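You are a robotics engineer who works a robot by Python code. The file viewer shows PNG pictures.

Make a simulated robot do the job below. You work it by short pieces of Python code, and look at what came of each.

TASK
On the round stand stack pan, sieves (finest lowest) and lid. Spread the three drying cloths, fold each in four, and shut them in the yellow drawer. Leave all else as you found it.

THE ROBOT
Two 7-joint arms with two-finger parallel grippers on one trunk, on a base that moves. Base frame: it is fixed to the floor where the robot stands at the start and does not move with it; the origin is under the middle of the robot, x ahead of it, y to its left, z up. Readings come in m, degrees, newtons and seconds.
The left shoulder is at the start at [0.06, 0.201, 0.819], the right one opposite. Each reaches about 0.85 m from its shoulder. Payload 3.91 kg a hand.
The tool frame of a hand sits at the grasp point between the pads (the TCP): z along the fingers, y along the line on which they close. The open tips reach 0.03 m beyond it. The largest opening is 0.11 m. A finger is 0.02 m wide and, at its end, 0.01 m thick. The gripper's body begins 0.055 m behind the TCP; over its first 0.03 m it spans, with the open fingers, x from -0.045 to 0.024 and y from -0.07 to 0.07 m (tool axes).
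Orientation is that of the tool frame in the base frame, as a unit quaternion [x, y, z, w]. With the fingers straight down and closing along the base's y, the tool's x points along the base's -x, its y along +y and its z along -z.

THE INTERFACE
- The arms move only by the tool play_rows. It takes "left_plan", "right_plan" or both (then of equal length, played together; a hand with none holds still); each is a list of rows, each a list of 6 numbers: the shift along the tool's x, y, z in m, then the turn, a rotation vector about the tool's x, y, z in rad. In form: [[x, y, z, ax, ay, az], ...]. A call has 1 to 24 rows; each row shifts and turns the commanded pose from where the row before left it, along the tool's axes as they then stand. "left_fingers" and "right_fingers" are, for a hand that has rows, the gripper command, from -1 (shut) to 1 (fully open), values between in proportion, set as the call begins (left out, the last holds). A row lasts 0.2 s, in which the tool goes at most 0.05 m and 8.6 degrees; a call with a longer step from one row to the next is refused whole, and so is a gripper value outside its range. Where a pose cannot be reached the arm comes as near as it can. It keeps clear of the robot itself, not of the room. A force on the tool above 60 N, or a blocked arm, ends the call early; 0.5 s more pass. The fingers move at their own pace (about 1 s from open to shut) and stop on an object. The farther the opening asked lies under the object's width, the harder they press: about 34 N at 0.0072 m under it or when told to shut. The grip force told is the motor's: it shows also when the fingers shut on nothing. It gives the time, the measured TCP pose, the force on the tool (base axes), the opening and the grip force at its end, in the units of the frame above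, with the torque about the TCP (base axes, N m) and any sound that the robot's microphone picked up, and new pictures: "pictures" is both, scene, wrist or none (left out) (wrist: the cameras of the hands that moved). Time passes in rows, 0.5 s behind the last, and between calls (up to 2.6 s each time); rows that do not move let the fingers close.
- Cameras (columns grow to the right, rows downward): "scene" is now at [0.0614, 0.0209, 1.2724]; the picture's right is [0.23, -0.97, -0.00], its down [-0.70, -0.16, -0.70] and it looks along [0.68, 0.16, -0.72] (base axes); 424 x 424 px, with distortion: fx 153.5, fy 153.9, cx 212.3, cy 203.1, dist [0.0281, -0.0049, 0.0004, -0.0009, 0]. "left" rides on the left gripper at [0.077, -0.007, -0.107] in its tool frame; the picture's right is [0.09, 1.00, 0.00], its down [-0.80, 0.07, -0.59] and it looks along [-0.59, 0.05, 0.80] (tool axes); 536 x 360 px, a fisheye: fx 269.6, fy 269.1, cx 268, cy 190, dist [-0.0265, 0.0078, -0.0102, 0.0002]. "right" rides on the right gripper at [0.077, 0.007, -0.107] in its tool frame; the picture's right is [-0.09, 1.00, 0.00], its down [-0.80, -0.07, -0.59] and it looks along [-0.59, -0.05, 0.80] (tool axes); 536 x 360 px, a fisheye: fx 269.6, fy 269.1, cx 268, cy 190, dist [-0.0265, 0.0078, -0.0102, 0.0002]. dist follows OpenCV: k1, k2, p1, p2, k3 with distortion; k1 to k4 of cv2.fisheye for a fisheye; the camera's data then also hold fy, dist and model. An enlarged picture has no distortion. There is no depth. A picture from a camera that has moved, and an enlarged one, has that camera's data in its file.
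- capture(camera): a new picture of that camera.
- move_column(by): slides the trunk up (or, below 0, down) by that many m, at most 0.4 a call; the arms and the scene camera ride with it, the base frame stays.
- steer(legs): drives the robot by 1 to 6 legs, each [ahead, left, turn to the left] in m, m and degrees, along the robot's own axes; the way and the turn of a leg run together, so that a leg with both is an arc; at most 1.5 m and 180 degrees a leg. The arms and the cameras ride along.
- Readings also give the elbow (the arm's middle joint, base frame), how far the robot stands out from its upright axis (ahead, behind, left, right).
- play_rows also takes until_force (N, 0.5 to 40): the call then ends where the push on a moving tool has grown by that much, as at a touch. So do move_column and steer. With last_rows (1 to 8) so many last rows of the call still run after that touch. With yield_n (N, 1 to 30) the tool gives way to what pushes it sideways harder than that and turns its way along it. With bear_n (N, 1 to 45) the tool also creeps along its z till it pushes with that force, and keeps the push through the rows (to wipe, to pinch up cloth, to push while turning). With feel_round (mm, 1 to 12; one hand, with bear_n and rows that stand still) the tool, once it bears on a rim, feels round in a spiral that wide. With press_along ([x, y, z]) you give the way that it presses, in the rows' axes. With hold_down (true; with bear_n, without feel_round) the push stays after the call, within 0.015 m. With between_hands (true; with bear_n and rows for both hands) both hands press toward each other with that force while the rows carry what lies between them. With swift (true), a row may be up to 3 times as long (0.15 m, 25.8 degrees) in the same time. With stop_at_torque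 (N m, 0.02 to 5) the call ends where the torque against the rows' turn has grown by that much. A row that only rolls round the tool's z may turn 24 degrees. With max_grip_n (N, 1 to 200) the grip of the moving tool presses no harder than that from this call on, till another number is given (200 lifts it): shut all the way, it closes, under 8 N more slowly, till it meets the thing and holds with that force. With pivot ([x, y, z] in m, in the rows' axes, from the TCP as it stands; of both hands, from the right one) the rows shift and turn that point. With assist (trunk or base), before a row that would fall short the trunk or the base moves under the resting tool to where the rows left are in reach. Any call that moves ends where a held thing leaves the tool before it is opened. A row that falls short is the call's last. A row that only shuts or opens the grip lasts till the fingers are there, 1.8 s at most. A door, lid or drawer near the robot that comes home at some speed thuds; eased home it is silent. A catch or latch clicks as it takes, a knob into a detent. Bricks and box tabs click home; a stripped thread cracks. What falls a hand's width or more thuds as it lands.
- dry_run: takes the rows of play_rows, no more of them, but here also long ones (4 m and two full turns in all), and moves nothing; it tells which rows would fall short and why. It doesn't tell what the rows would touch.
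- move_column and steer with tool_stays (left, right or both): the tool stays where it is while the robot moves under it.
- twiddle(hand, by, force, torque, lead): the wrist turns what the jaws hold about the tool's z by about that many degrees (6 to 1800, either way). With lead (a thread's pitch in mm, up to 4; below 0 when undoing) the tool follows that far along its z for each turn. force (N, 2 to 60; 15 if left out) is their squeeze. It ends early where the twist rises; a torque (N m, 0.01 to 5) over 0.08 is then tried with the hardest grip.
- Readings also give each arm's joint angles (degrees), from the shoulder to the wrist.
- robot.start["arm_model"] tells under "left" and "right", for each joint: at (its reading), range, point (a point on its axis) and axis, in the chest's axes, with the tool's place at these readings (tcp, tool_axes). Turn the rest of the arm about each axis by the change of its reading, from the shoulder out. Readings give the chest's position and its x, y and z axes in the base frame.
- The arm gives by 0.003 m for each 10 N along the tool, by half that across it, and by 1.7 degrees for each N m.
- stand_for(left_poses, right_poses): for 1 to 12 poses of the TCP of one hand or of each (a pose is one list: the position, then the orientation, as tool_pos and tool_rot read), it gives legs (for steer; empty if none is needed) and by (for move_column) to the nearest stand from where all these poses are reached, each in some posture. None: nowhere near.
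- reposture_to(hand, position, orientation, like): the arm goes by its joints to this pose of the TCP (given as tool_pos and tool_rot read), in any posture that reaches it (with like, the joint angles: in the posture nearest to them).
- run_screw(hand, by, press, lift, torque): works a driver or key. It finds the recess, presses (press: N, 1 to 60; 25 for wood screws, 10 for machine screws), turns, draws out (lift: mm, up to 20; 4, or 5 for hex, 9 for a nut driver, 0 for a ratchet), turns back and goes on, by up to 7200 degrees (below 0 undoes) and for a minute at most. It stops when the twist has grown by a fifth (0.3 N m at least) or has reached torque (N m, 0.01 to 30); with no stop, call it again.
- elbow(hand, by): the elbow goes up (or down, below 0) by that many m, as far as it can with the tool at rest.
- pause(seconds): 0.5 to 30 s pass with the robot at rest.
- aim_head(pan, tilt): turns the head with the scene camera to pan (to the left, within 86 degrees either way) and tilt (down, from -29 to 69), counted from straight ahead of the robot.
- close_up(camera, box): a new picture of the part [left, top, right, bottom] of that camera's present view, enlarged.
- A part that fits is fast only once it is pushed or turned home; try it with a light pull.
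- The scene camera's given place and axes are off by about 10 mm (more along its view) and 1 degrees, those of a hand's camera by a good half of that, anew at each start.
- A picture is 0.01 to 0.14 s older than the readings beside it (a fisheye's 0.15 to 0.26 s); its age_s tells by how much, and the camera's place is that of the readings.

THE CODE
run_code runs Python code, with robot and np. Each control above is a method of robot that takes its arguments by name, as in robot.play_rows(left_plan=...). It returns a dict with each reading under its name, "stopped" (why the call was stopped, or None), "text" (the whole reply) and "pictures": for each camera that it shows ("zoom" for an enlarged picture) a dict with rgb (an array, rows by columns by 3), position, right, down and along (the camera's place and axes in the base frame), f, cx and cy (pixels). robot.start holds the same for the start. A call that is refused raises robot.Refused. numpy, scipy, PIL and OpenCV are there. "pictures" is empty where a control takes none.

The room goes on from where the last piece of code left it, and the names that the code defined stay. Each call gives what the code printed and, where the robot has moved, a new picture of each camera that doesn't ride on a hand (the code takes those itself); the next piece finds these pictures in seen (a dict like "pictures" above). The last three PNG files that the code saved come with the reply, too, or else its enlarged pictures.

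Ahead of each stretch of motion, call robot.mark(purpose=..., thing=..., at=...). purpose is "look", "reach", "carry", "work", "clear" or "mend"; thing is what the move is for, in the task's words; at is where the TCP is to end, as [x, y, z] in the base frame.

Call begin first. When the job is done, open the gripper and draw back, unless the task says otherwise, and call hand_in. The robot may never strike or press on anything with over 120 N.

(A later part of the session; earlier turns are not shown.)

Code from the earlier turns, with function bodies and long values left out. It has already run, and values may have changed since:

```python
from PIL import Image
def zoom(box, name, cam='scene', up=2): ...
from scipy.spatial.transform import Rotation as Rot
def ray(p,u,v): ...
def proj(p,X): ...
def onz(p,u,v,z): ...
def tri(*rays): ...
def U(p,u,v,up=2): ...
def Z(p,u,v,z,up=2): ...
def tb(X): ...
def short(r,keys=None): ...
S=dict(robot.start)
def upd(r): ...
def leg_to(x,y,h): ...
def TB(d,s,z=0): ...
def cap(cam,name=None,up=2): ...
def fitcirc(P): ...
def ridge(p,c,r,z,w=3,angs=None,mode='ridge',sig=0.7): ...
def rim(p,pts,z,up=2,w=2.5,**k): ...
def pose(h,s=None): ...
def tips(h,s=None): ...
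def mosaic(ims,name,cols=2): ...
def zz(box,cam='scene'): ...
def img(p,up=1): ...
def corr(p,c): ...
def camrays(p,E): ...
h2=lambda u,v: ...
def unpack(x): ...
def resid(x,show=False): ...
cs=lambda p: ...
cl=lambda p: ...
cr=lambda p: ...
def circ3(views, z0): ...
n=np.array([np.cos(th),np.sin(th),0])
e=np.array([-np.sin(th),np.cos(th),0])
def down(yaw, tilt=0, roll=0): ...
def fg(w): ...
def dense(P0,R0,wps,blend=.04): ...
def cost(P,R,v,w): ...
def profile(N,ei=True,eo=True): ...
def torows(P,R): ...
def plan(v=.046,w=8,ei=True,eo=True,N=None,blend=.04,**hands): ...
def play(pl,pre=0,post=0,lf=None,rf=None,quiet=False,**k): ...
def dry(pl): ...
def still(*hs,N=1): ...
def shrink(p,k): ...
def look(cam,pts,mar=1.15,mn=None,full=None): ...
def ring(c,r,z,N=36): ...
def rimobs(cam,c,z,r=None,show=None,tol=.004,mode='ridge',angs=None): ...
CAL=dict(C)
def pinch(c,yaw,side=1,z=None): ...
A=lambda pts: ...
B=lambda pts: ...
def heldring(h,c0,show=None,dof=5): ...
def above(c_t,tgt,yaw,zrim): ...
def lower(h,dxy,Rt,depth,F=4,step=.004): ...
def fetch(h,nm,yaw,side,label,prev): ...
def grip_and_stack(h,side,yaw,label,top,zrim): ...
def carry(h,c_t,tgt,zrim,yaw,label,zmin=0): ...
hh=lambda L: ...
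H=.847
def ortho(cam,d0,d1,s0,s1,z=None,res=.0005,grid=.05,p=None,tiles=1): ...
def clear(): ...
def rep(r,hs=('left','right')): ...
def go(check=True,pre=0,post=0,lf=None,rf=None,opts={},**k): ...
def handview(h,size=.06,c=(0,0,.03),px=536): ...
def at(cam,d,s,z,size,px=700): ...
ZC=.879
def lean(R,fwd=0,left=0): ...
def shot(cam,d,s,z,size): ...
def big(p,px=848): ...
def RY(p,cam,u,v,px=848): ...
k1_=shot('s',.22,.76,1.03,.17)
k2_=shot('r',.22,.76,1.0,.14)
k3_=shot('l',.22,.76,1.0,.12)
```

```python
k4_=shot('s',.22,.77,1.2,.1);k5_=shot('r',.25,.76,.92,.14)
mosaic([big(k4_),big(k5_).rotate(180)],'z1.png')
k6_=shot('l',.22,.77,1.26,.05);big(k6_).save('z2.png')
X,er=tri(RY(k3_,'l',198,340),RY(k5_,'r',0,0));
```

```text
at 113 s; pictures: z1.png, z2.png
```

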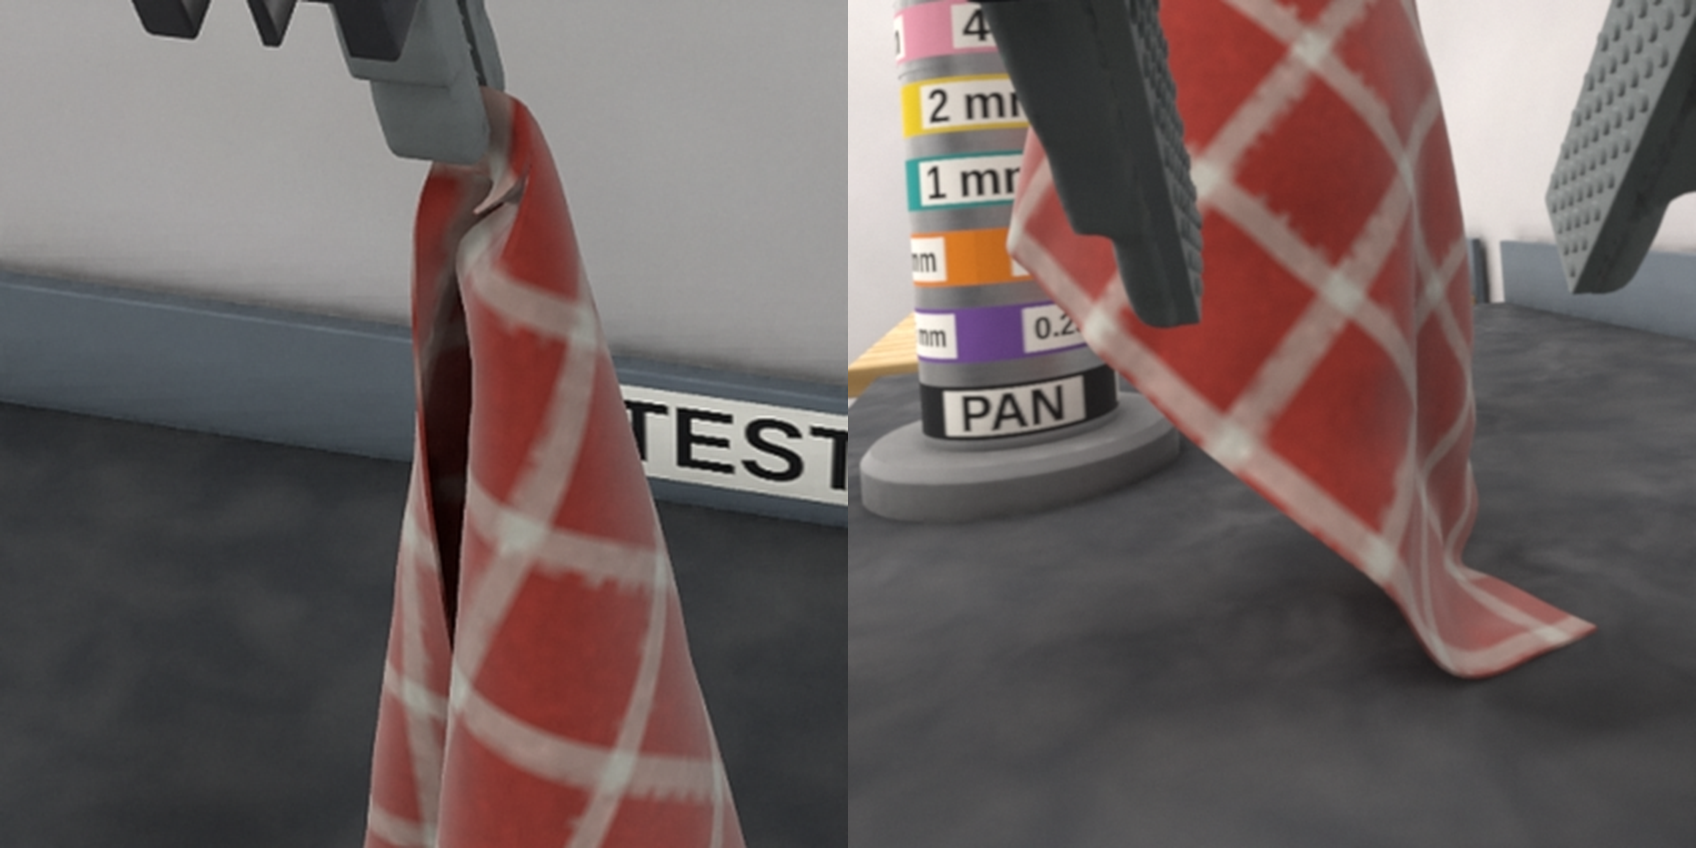

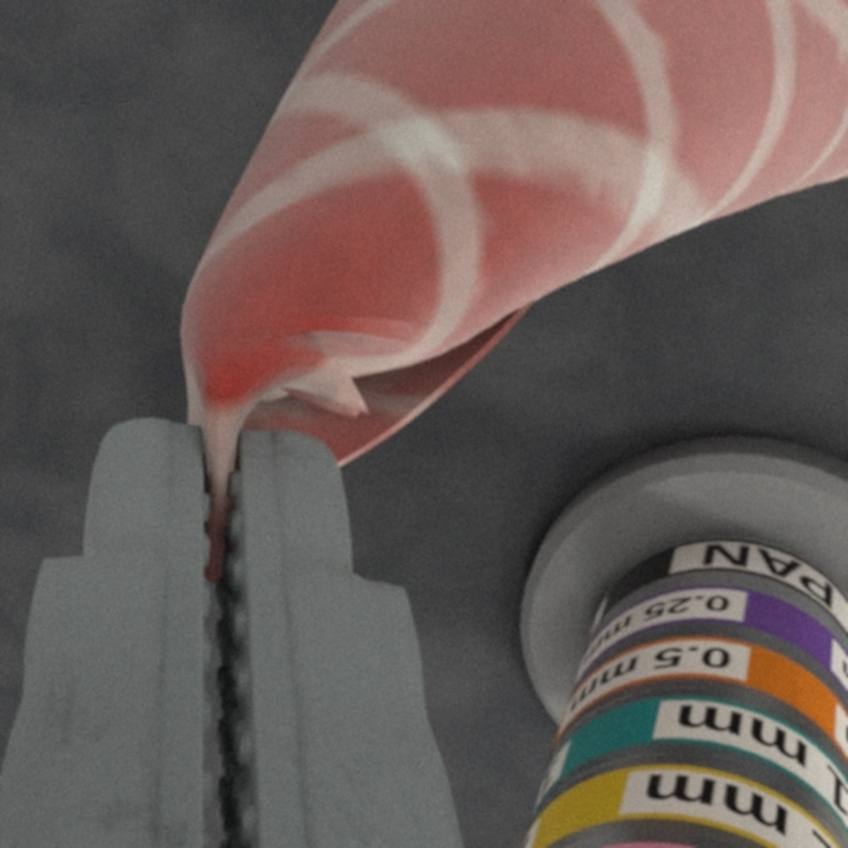

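```python
sp=[(350,568),(452,630),(560,640),(635,636)];rp=[(527,372),(442,298),(312,188),(172,80)];lp=[(470,612),(540,510),(520,385),(455,300),(395,268)]
for i,a in enumerate(sp):
    for j,b in enumerate(rp):
        X,er=tri(RY(k1_,'s',*a),RY(k2_,'r',*b))
        if er[0]<.006:
            q=proj(cl(k3_),X)[0]*848/536;print(i,j,tb(X),er,'in left',q)
X,er=tri(RY(k3_,'l',198,340),RY(k5_,'r',847-(1595-848),847-628));print('D',tb(X),er)
P,R=pose('left');A3=P+R.apply([.005,0,.02]);print('A',tb(A3),np.linalg.norm(A3-X))
```

```text
0 1 [0.1794 0.7854 0.9535] [0.0045, 0.0045] in left [403.0292 613.1525]
0 2 [0.2258 0.8049 0.8946] [0.0024, 0.0024] in left [302.1233 609.3141]
1 0 [0.1467 0.7291 0.9846] [0.0003, 0.0003] in left [543.739  489.8929]
1 1 [0.1688 0.7361 0.9556] [0.0039, 0.0039] in left [472.5955 491.65  ]
2 0 [0.1486 0.6869 0.9873] [0.0013, 0.0013] in left [592.4679 350.6691]
2 1 [0.1674 0.6909 0.9628] [0.0016, 0.0016] in left [524.6619 356.931 ]
3 0 [0.1515 0.6589 0.9902] [0.0044, 0.0044] in left [624.3011 243.6505]
3 1 [0.1682 0.6613 0.9687] [0.0019, 0.0019] in left [559.1869 253.1251]
3 2 [0.1961 0.6651 0.9333] [0.0025, 0.0025] in left [469.1377 265.1956]
D [0.3138 0.6999 0.8492] [0.0003, 0.0003]
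A [0.2264 0.7553 1.2963] 0.4589908491265872
at 113 s; pictures: none, as the robot has not moved
```

```python
robot.mark(purpose='reach',thing='red drying cloth',at=TB(.30,.70,ZC).tolist())
r=go(left=[(TB(.10,.84,1.15),down(90))],right=[(TB(.26,.58,1.0),down(70,25)),(TB(.315,.66,.97),down(60))],v=.03,w=6,rf=.044,post=1)
mosaic([ortho('s',.05,.45,.5,.95,tiles=2,res=.0006),ortho('r',.05,.45,.5,.95,tiles=2,res=.0006)],'z1.png')
```

```text
t 116.9 stopped: None
   left tb [0.1008 0.8407 1.1498] gap 0.0022 F [0.2, -0.4, 0.7] T [0.05, -0.01, 0.01] j [-32.2, -1.9, -21.7, 101.2, -20.7, 84.4, 103.0]
   right tb [0.3163 0.6596 0.9694] gap 0.0435 F [0.0, 0.3, 0.0] T [-0.03, 0.0, 0.0] j [-27.4, 65.3, 6.0, 50.6, -23.6, 76.1, -21.4]
   left elbow [-0.2054  0.911   1.384 ] axis-to-stack 0.111
at 117 s; pictures: scene, z1.png
```

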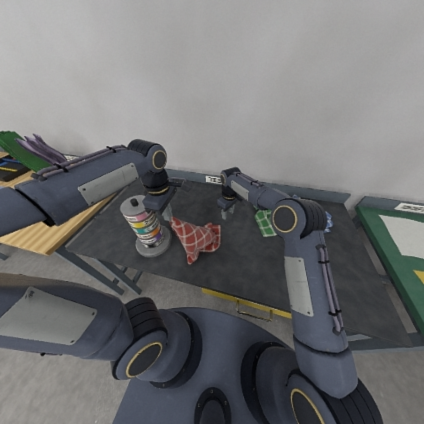

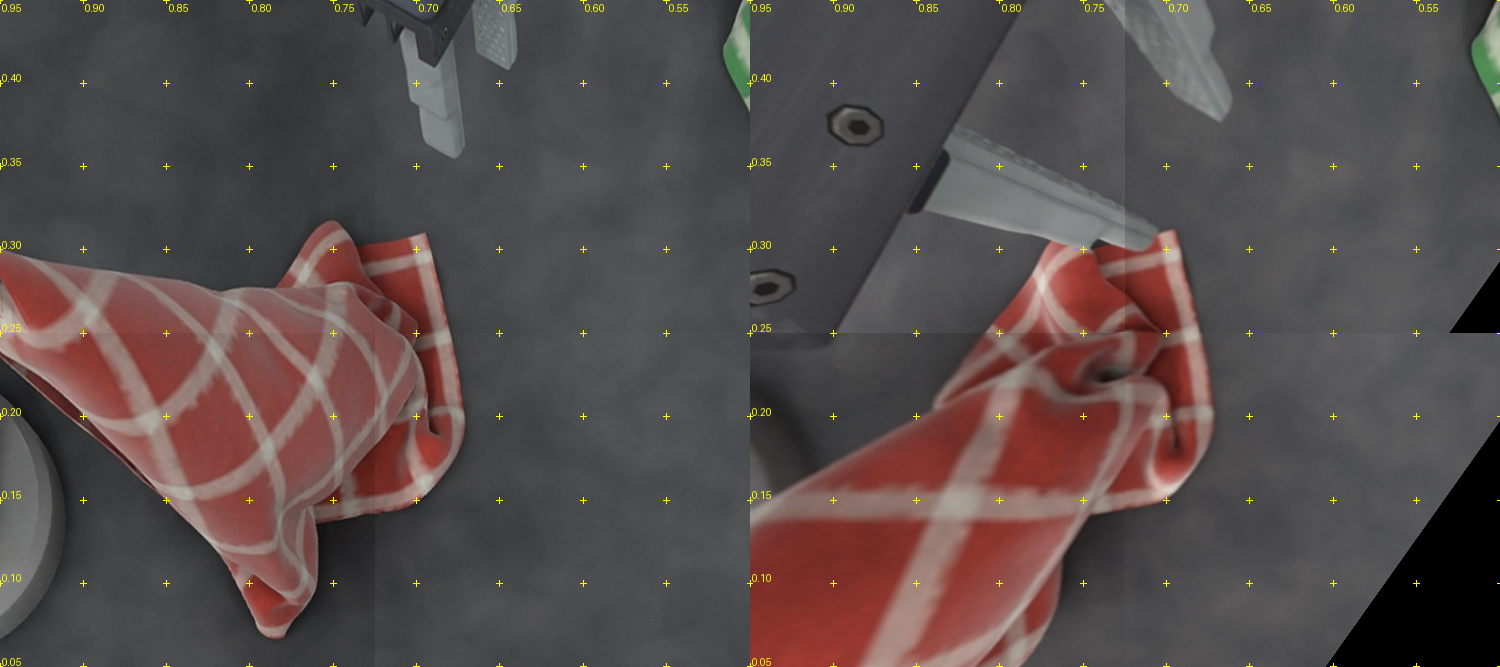

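```python
mosaic([ortho('s',.20,.34,.65,.79,res=.0002,grid=.02,z=H+.002),ortho('r',.20,.34,.65,.79,res=.0002,grid=.02,z=H+.002),at('l',.25,.72,.86,.12)],'z1.png',3)
```

```text
at 117 s; pictures: none, as the robot has not moved
```

View /workdir/runs/start0/z1.png

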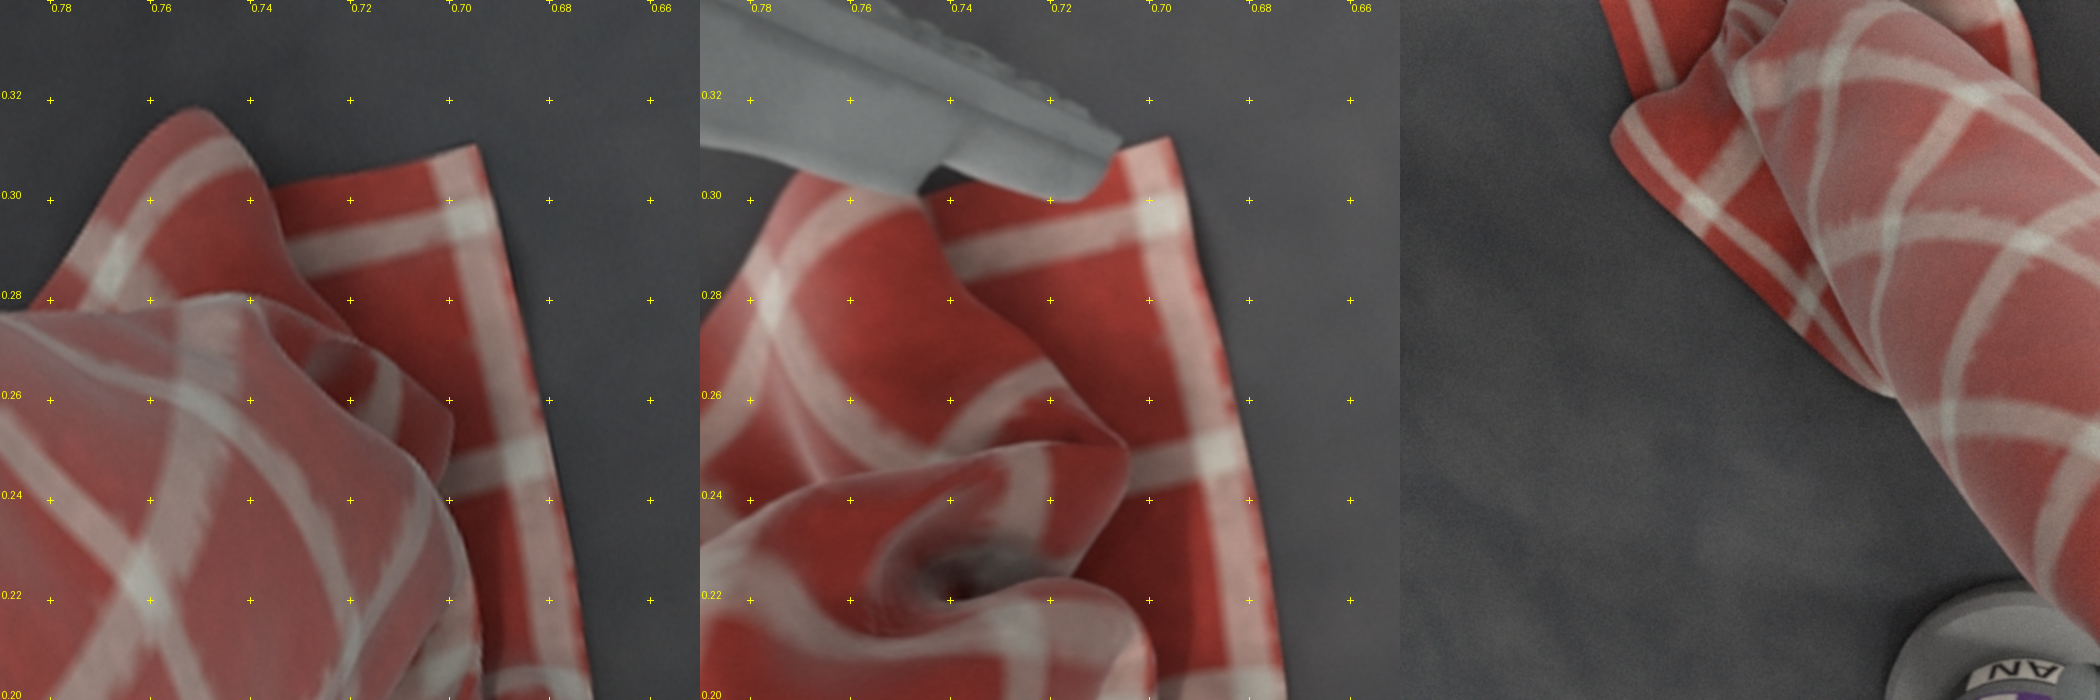

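```python
def mosaic(ims,name,cols=2):
    w=max(i.width for i in ims);h=max(i.height for i in ims);rows=(len(ims)+cols-1)//cols
    M=Image.new('RGB',(w*cols,h*rows))
    for k,i in enumerate(ims):M.paste(i,((k%cols)*w,(k//cols)*h))
    if max(M.size)>1800:k=1800/max(M.size);M=M.resize((int(M.width*k),int(M.height*k)),Image.LANCZOS)
    M.save(name)
def pinch_now(*hs,F=7):
    r=play(still(*hs,N=3),bear_n=F,quiet=True);z=[round(S[h+'_tool_pos'][2],4) for h in hs];print('touch z',z,[S[h+'_wrist_force'] for h in hs],r['stopped'])
    return play(still(*hs,N=2),bear_n=F,**{h[0]+'f':0 for h in hs})
robot.mark(purpose='reach',thing='red drying cloth',at=TB(.283,.695,ZC).tolist())
r=go(right=[(TB(.287,.688,ZC+.04),down(103)),(TB(.283,.695,ZC+.006),down(103))],v=.03)
r=pinch_now('right')
mosaic([handview('right',.05,px=700),at('s',.27,.71,.86,.08)],'z1.png')
```

```text
t 119.6 stopped: None
   right tb [0.2827 0.695  0.8853] gap 0.0435 F [0.2, 0.2, 0.3] T [-0.02, 0.03, 0.0] j [-26.3, 71.2, 12.1, 58.3, -31.8, 65.8, -54.5]
touch z [0.8811] [[-2.0, -0.7, 10.6]] None
t 122.9 stopped: None
   right tb [0.2829 0.6957 0.8811] gap 0.0024 F [0.7, -0.2, 7.6] T [0.01, 0.02, 0.0] j [-26.1, 71.6, 12.2, 58.3, -31.7, 65.1, -54.6]
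at 123 s; pictures: scene, z1.png
```

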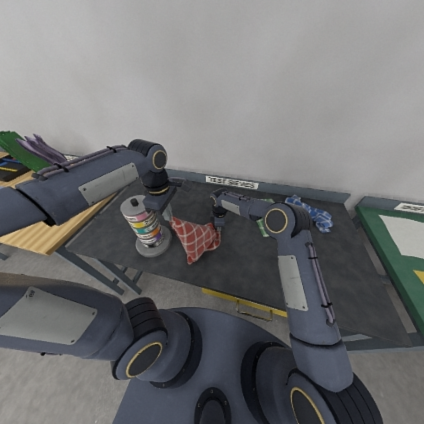

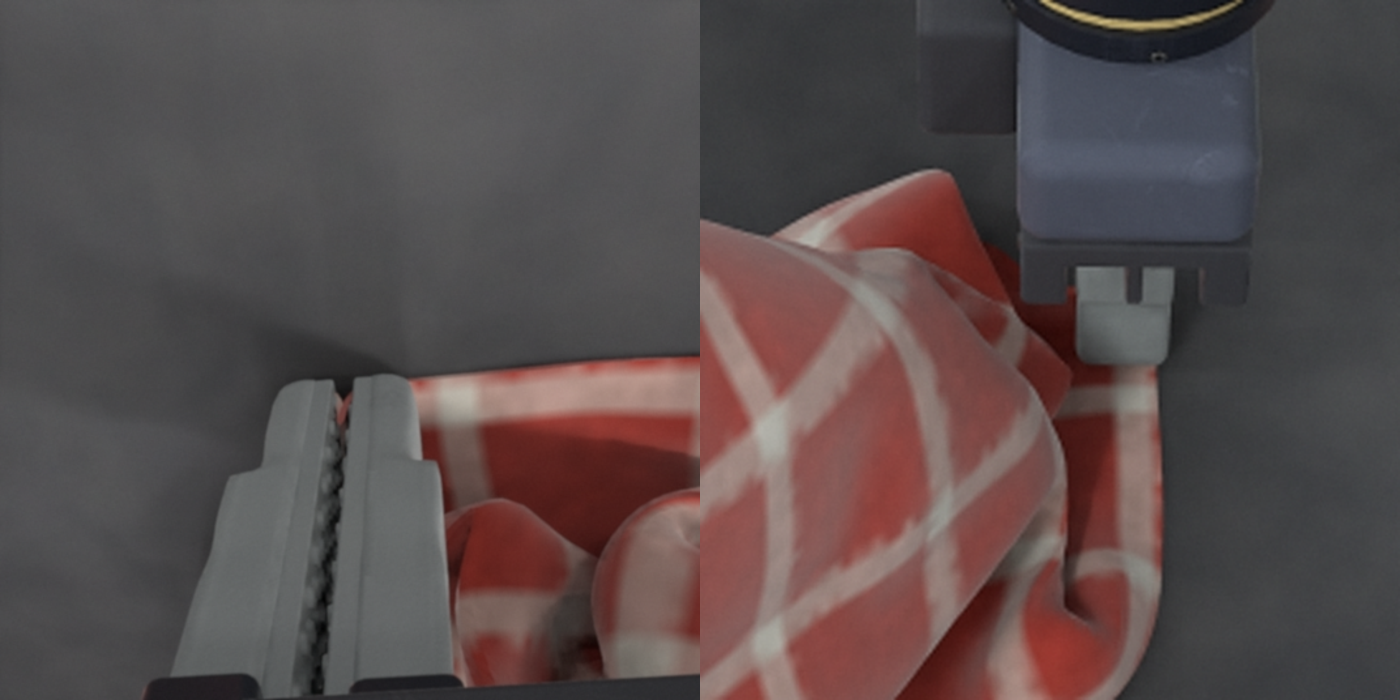

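```python
robot.mark(purpose='work',thing='red drying cloth',at=TB(.07,.41,1.18).tolist())
r=go(left=[(TB(.07,.84,1.18),down(60))],right=[(TB(.27,.67,.96),down(95)),(TB(.16,.53,1.12),down(65)),(TB(.07,.41,1.18),down(45))],v=.035,w=7,post=1)
k1_=shot('s',.07,.63,1.04,.24);big(k1_,1100).save('z1.png')
mosaic([img(cap('left')),img(cap('right'))],'z2.png')
```

```text
t 127.1 stopped: None
   left tb [0.0698 0.8391 1.1802] gap 0.0022 F [-0.1, -0.3, 0.2] T [0.01, -0.01, 0.04] j [-34.7, -7.1, -19.3, 100.4, -21.3, 92.0, 76.0]
   right tb [0.0707 0.4107 1.1789] gap 0.0024 F [0.1, 0.1, 0.0] T [0.02, 0.0, 0.04] j [-22.1, -2.1, 4.2, 101.3, -17.9, 89.9, -17.5]
   left elbow [-0.2297  0.9267  1.376 ] axis-to-stack 0.133
at 129 s; pictures: scene, z1.png, z2.png
```

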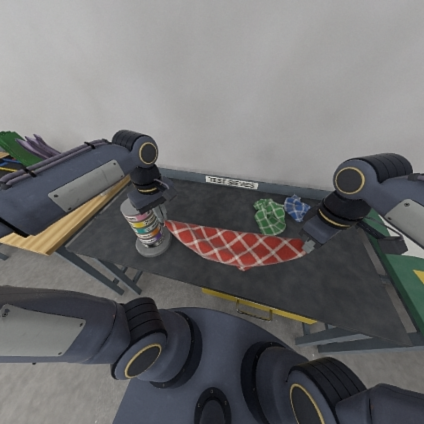

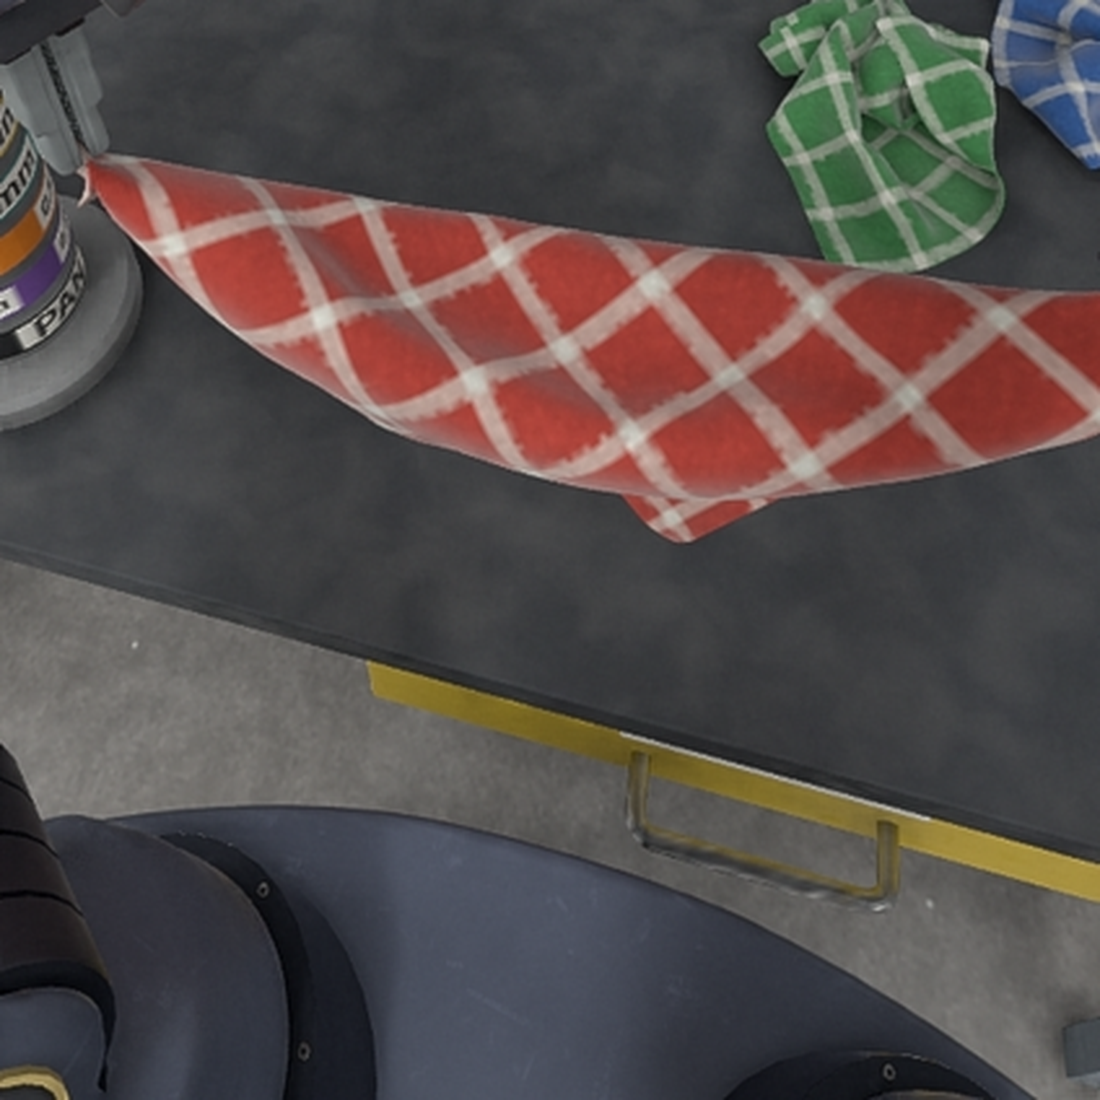

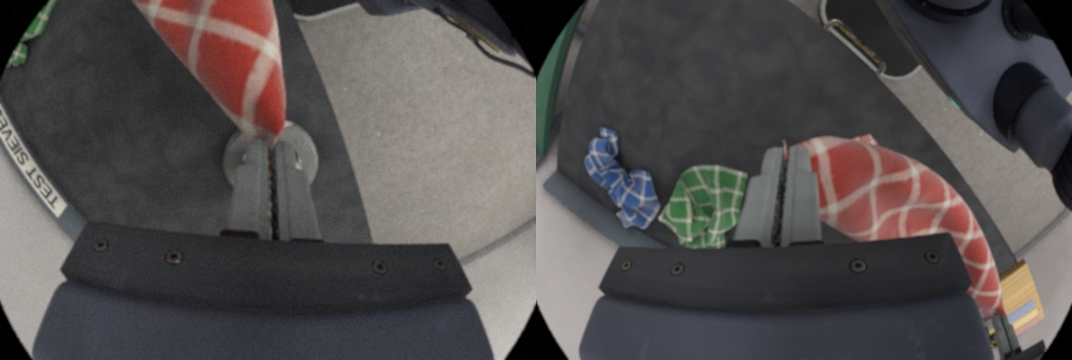

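```python
k2_=shot('r',.07,.62,1.02,.16);k3_=shot('l',.07,.62,1.02,.16);k4_=shot('s',.07,.82,1.13,.05);k5_=shot('l',.07,.82,1.13,.05)
mosaic([big(k2_),big(k3_),big(k4_),big(k5_)],'z1.png')
```

```text
at 129 s; pictures: z1.png
```

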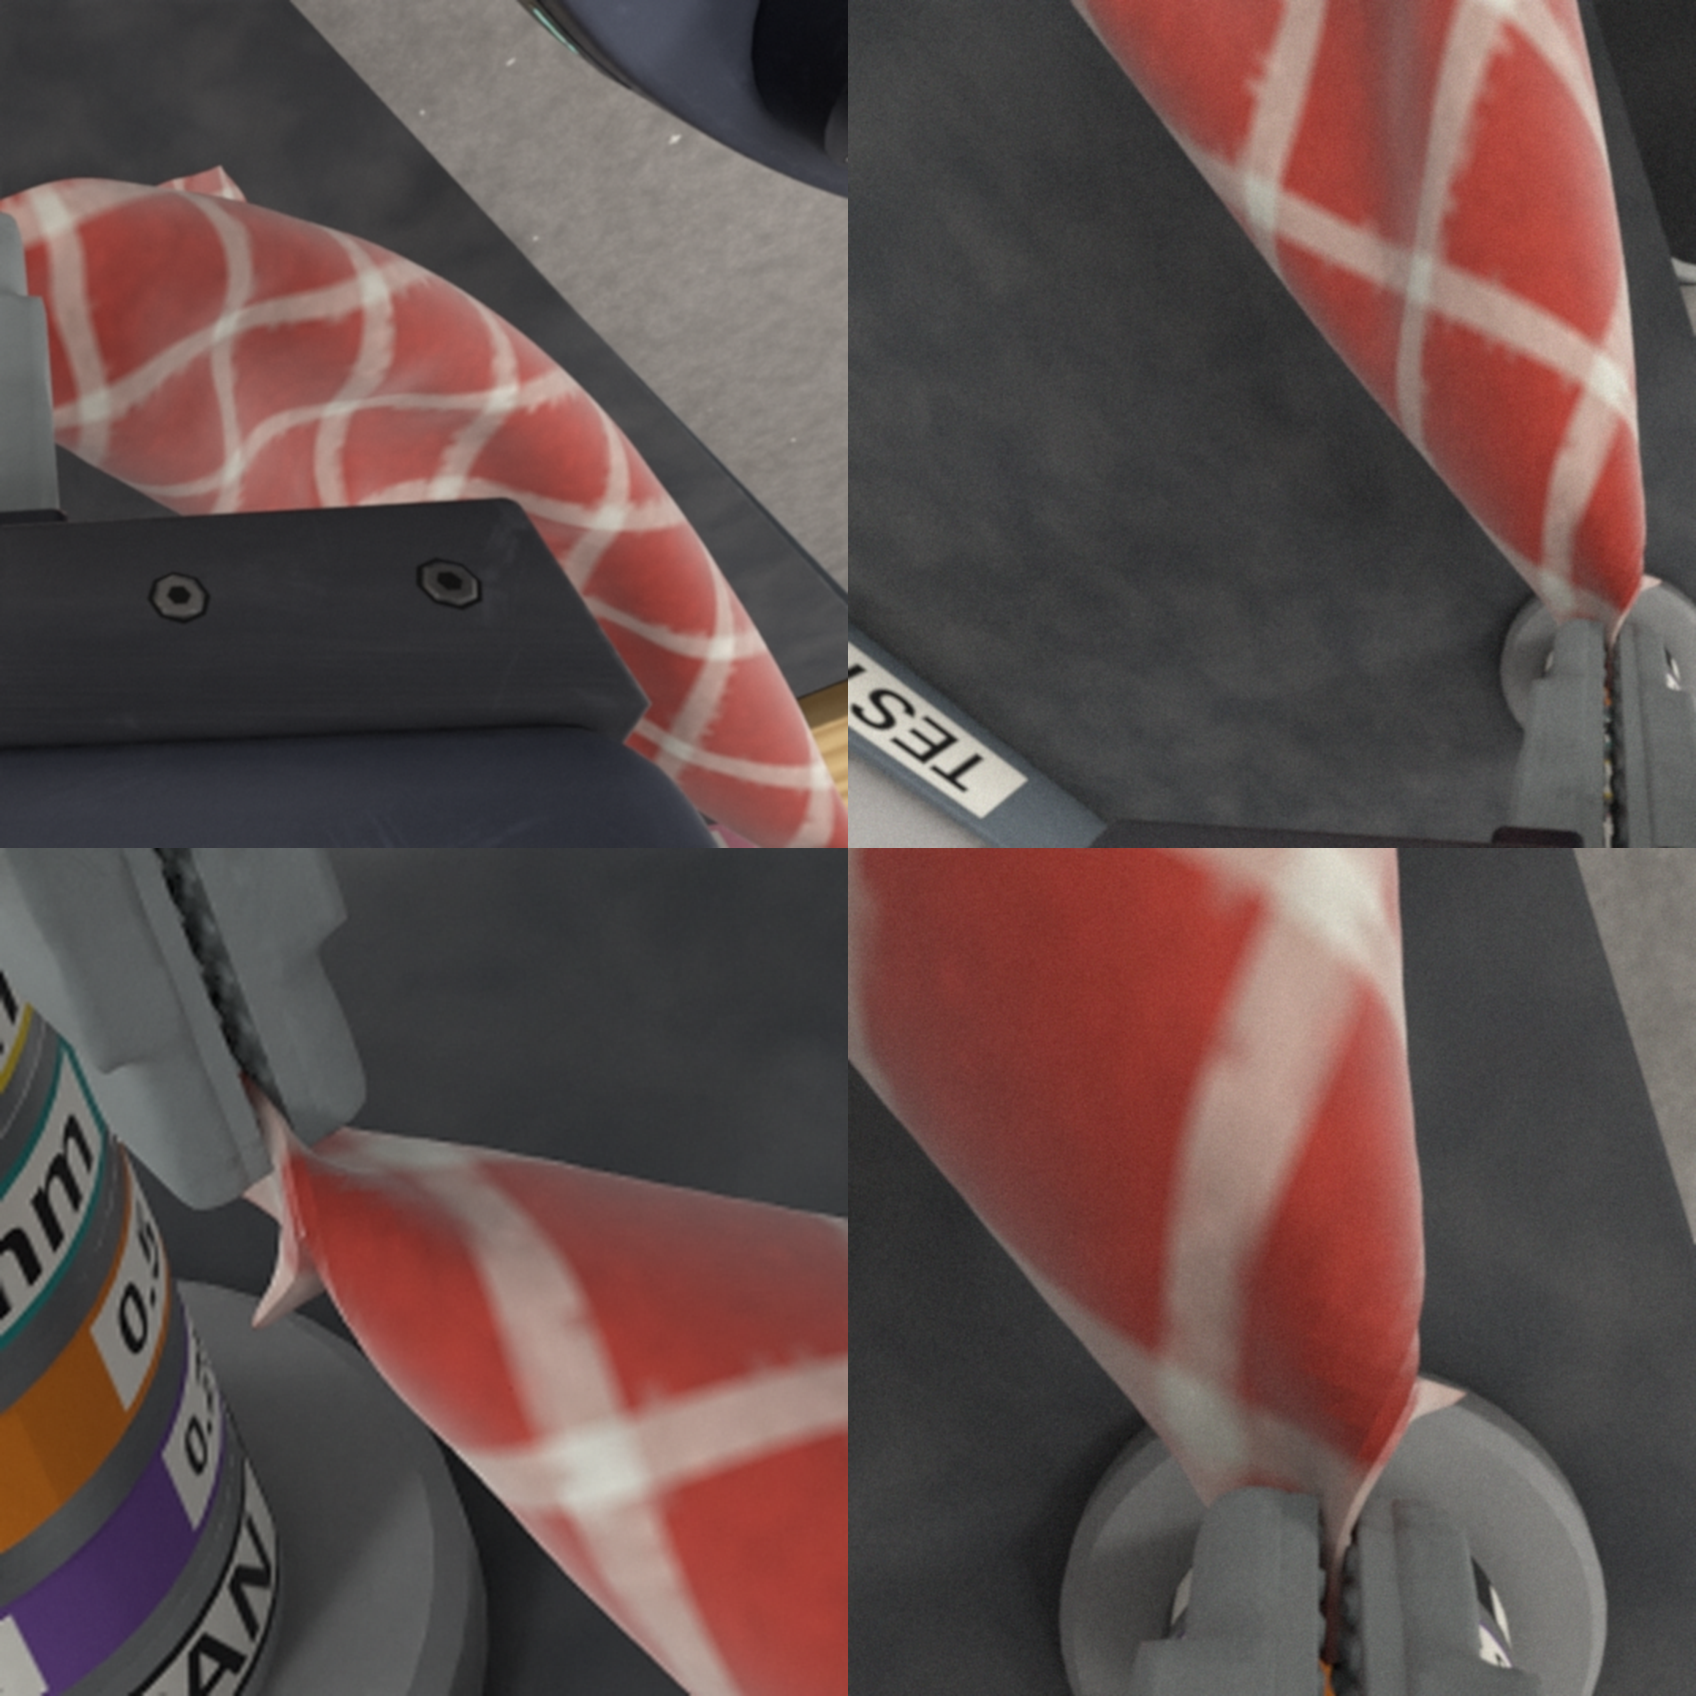

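```python
print('tipB',[ (tb(X),er) for X,er in [tri(RY(k1_,'s',683,541,1100),RY(k2_,'r',220,167))]])
sp=[(805,468),(632,437),(730,375),(908,398),(475,380),(565,350),(655,287),(815,305),(320,320),(550,475),(390,415)]
rp=[(375,285),(228,325),(505,395),(340,408),(615,518),(90,410),(228,470),(720,648),(48,215)]
for i,a in enumerate(sp):
    for j,b in enumerate(rp):
        X,er=tri(RY(k1_,'s',*a,1100),RY(k2_,'r',*b))
        if er[0]<.0012:print(a,b,tb(X),er)
```

```text
tipB [(array([0.0674, 0.5514, 0.9132]), [0.0005, 0.0005])]
(805, 468) (375, 285) [0.0332 0.5231 1.0879] [0.0, 0.0]
(632, 437) (505, 395) [0.0318 0.5904 1.0838] [0.0001, 0.0001]
(730, 375) (340, 408) [0.0672 0.5544 1.086 ] [0.0002, 0.0002]
(730, 375) (615, 518) [0.0259 0.5621 1.1551] [0.0011, 0.0011]
(908, 398) (228, 325) [0.0613 0.4888 1.1081] [0.0001, 0.0001]
(475, 380) (340, 408) [0.1059 0.672  0.9615] [0.001, 0.001]
(475, 380) (615, 518) [0.0357 0.6564 1.0929] [0.0007, 0.0007]
(655, 287) (228, 470) [0.13   0.5884 1.0433] [0.0006, 0.0006]
(815, 305) (228, 470) [0.0936 0.5256 1.1107] [0.0003, 0.0003]
(320, 320) (720, 648) [0.0402 0.7233 1.1087] [0.0008, 0.0008]
(390, 415) (228, 325) [0.186  0.7535 0.727 ] [0.001, 0.001]
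at 129 s; pictures: none, as the robot has not moved
```

```python
robot.mark(purpose='work',thing='red drying cloth',at=TB(.07,.365,1.18).tolist())
r=go(right=[(TB(.07,.36,1.18),down(45))],v=.006,ei=False,eo=False,opts=dict(until_force=3))
k1_=shot('s',.07,.61,1.04,.26);k2_=shot('r',.07,.62,1.0,.17);mosaic([big(k1_),big(k2_)],'z1.png')
```

```text
t 131.6 stopped: None
   right tb [0.0694 0.3603 1.1791] gap 0.0024 F [0.3, 0.9, -0.4] T [0.01, 0.0, 0.03] j [-18.1, -5.7, -0.4, 101.4, -19.1, 90.5, -26.3]
at 132 s; pictures: scene, z1.png
```

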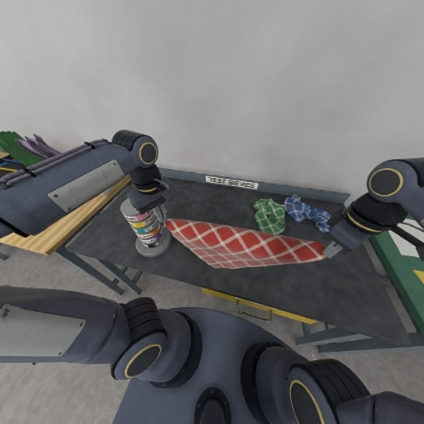

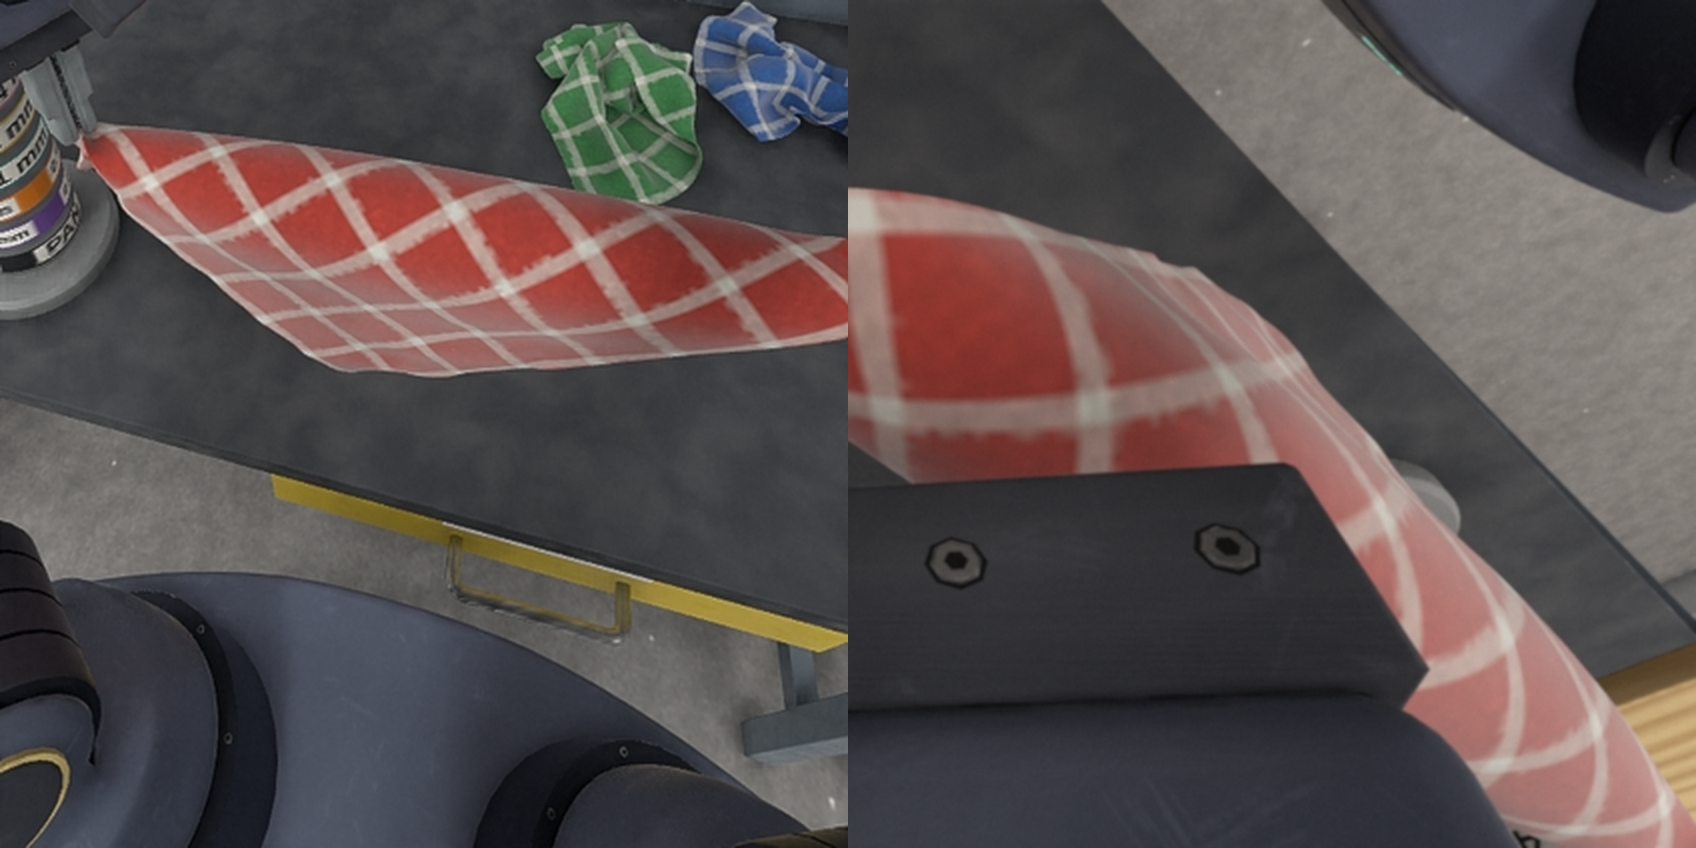

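```python
robot.mark(purpose='work',thing='red drying cloth',at=TB(.255,.345,ZC+.012).tolist())
wp=[(0.0,1.15),(-0.005,1.055),(.15,.975),(.255,ZC+.015)]
r=go(left=[(TB(d,.82,z),down(65)) for d,z in wp],right=[(TB(d,.343,z),down(50)) for d,z in wp],v=.028,blend=.04)
ortho('s',-.03,.35,.3,.92,tiles=3,res=.0005).save('z1.png')
mosaic([handview('left',.06,px=700),handview('right',.06,px=700)],'z2.png')
```

```text
t 137.2 stopped: None
   left tb [0.2563 0.8222 0.8947] gap 0.0022 F [-0.1, -1.2, 0.5] T [0.04, 0.04, 0.02] j [-12.5, 43.0, -22.0, 92.1, -7.3, 45.7, 66.1]
   right tb [0.2547 0.3432 0.8941] gap 0.0024 F [0.0, 0.8, 0.4] T [0.01, -0.04, 0.01] j [-3.0, 41.1, -9.8, 92.0, -18.6, 47.5, -41.6]
   left elbow [0.0291 0.8268 1.318 ] axis-to-stack 0.135
at 137 s; pictures: scene, z1.png, z2.png
```

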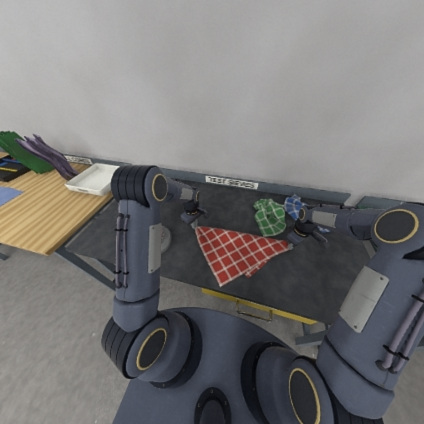

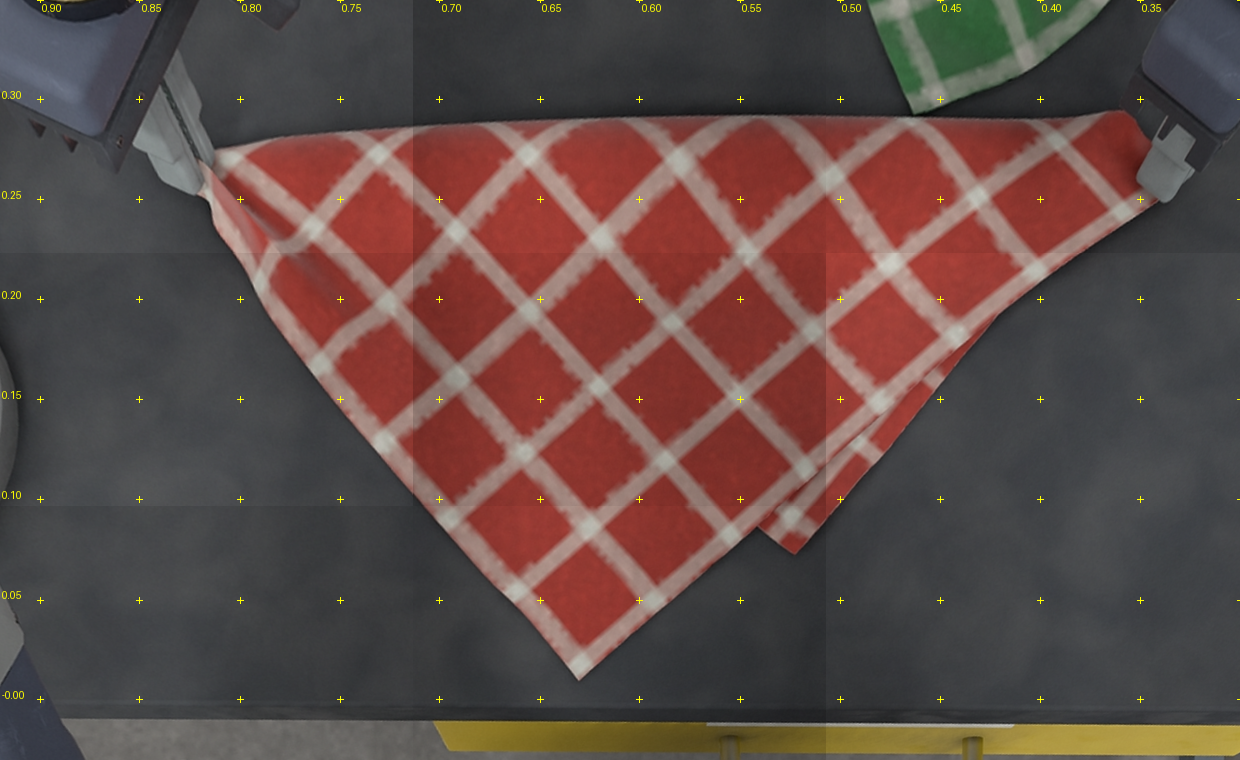

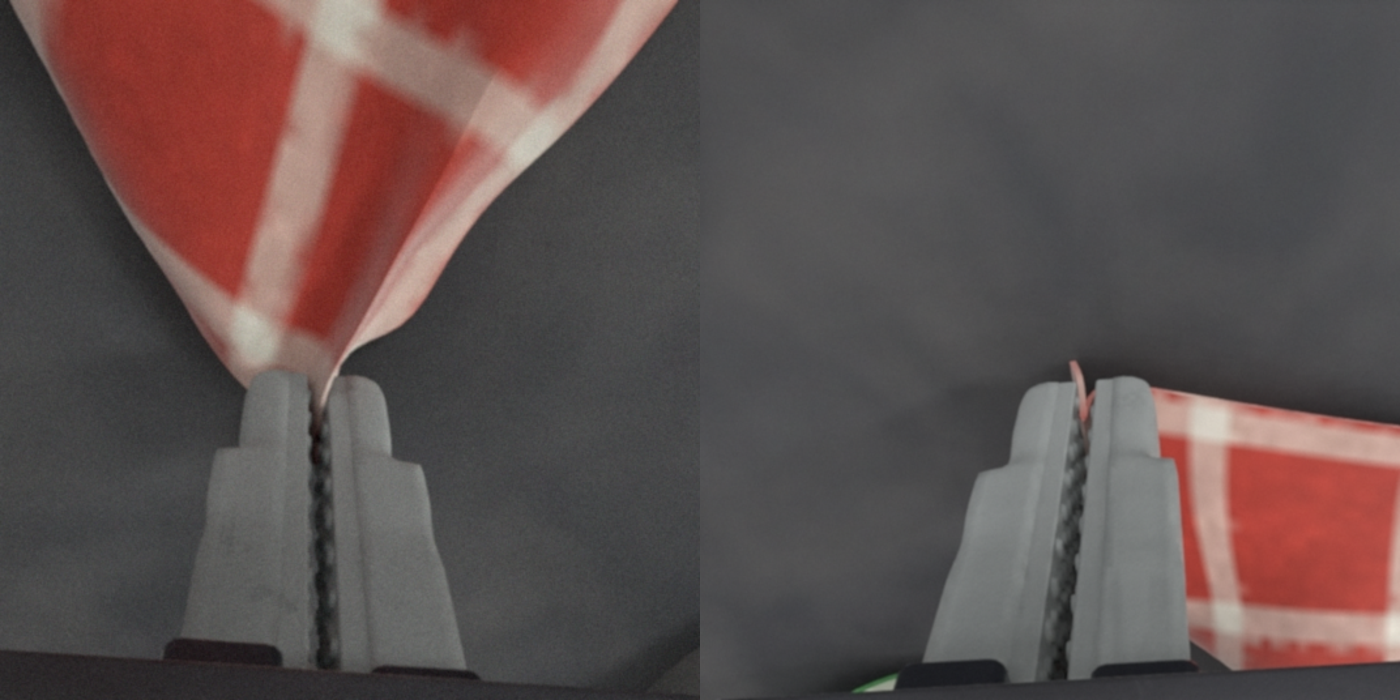

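```python
ZC=.880
robot.mark(purpose='reach',thing='red drying cloth',at=TB(.0375,.6174,ZC).tolist())
r=go(right=[(TB(.255,.335,ZC+.06),down(50)),(TB(.05,.60,ZC+.06),down(42.4)),(TB(.0375,.6174,ZC+.012),down(42.4))],pre=2,rf=.044,v=.04,blend=.03)
mosaic([ortho('r',-.03,.11,.55,.69,res=.0002,grid=.02,z=H+.002),ortho('s',-.03,.35,.3,.92,tiles=2,res=.0007)],'z1.png')
```

```text
t 141.0 stopped: None
   right tb [0.0371 0.6173 0.891 ] gap 0.044 F [-0.3, 0.1, 0.1] T [-0.01, -0.04, 0.0] j [-51.2, 43.7, -8.0, 119.8, -16.7, 31.8, 17.5]
at 141 s; pictures: scene, z1.png
```

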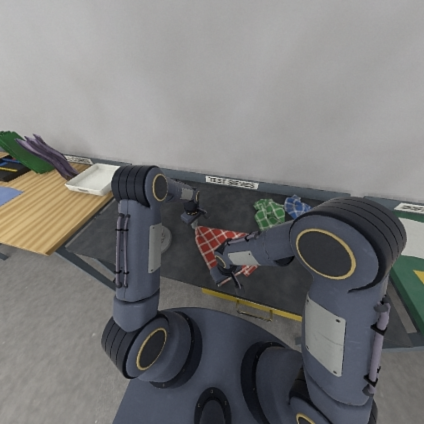

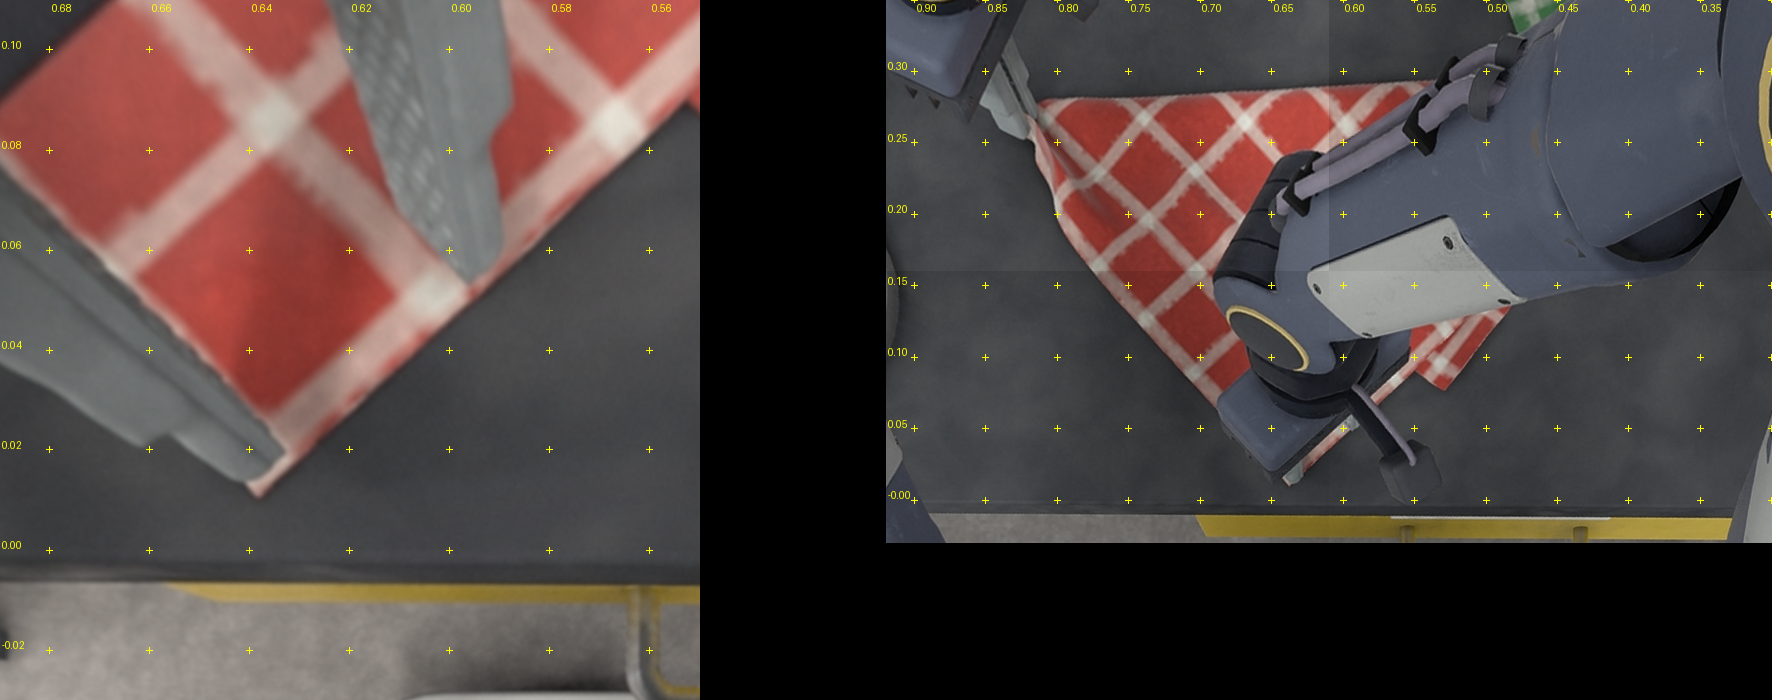

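```python
r=go(right=[(TB(.0396,.6252,ZC+.005),down(42))],v=.02)
r=pinch_now('right');assert S['right_finger_gap']>.0015
robot.mark(purpose='work',thing='red drying cloth',at=TB(.0,.55,1.26).tolist())
r=go(left=[(TB(.20,.83,1.0),down(72)),(TB(.06,.85,1.2),down(85)),(TB(-.005,.85,1.26),down(90))],right=[(TB(.04,.61,1.0),down(55)),(TB(.02,.56,1.2),down(80)),(TB(-.005,.55,1.26),down(90))],v=.035,post=1)
k1_=shot('s',.0,.7,1.08,.22);k2_=shot('r',.0,.7,1.0,.2);mosaic([big(k1_),big(k2_)],'z1.png')
```

```text
t 141.8 stopped: None
   right tb [0.0394 0.6254 0.8857] gap 0.044 F [0.1, 0.3, 0.4] T [-0.04, 0.02, -0.01] j [-51.4, 45.6, -7.8, 118.2, -16.3, 31.9, 18.3]
touch z [0.8814] [[-0.1, -1.1, 7.4]] None
t 144.6 stopped: None
   right tb [0.0396 0.6256 0.8814] gap 0.0024 F [-0.8, 0.4, 7.3] T [0.05, 0.0, -0.01] j [-51.2, 46.3, -7.9, 118.1, -16.4, 31.2, 18.2]
t 148.3 stopped: None
   left tb [-0.0058  0.8477  1.2601] gap 0.0022 F [-0.3, -0.4, 0.5] T [0.05, -0.01, -0.03] j [-39.1, -17.4, -10.2, 94.3, -22.3, 111.6, 113.2]
   right tb [-0.0059  0.5492  1.2581] gap 0.0024 F [-0.1, 0.3, -0.2] T [-0.02, -0.02, -0.05] j [-48.8, 5.6, 8.7, 88.5, -11.8, 102.8, -33.0]
   left elbow [-0.2746  0.959   1.35  ] axis-to-stack 0.208
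at 149 s; pictures: scene, z1.png
```

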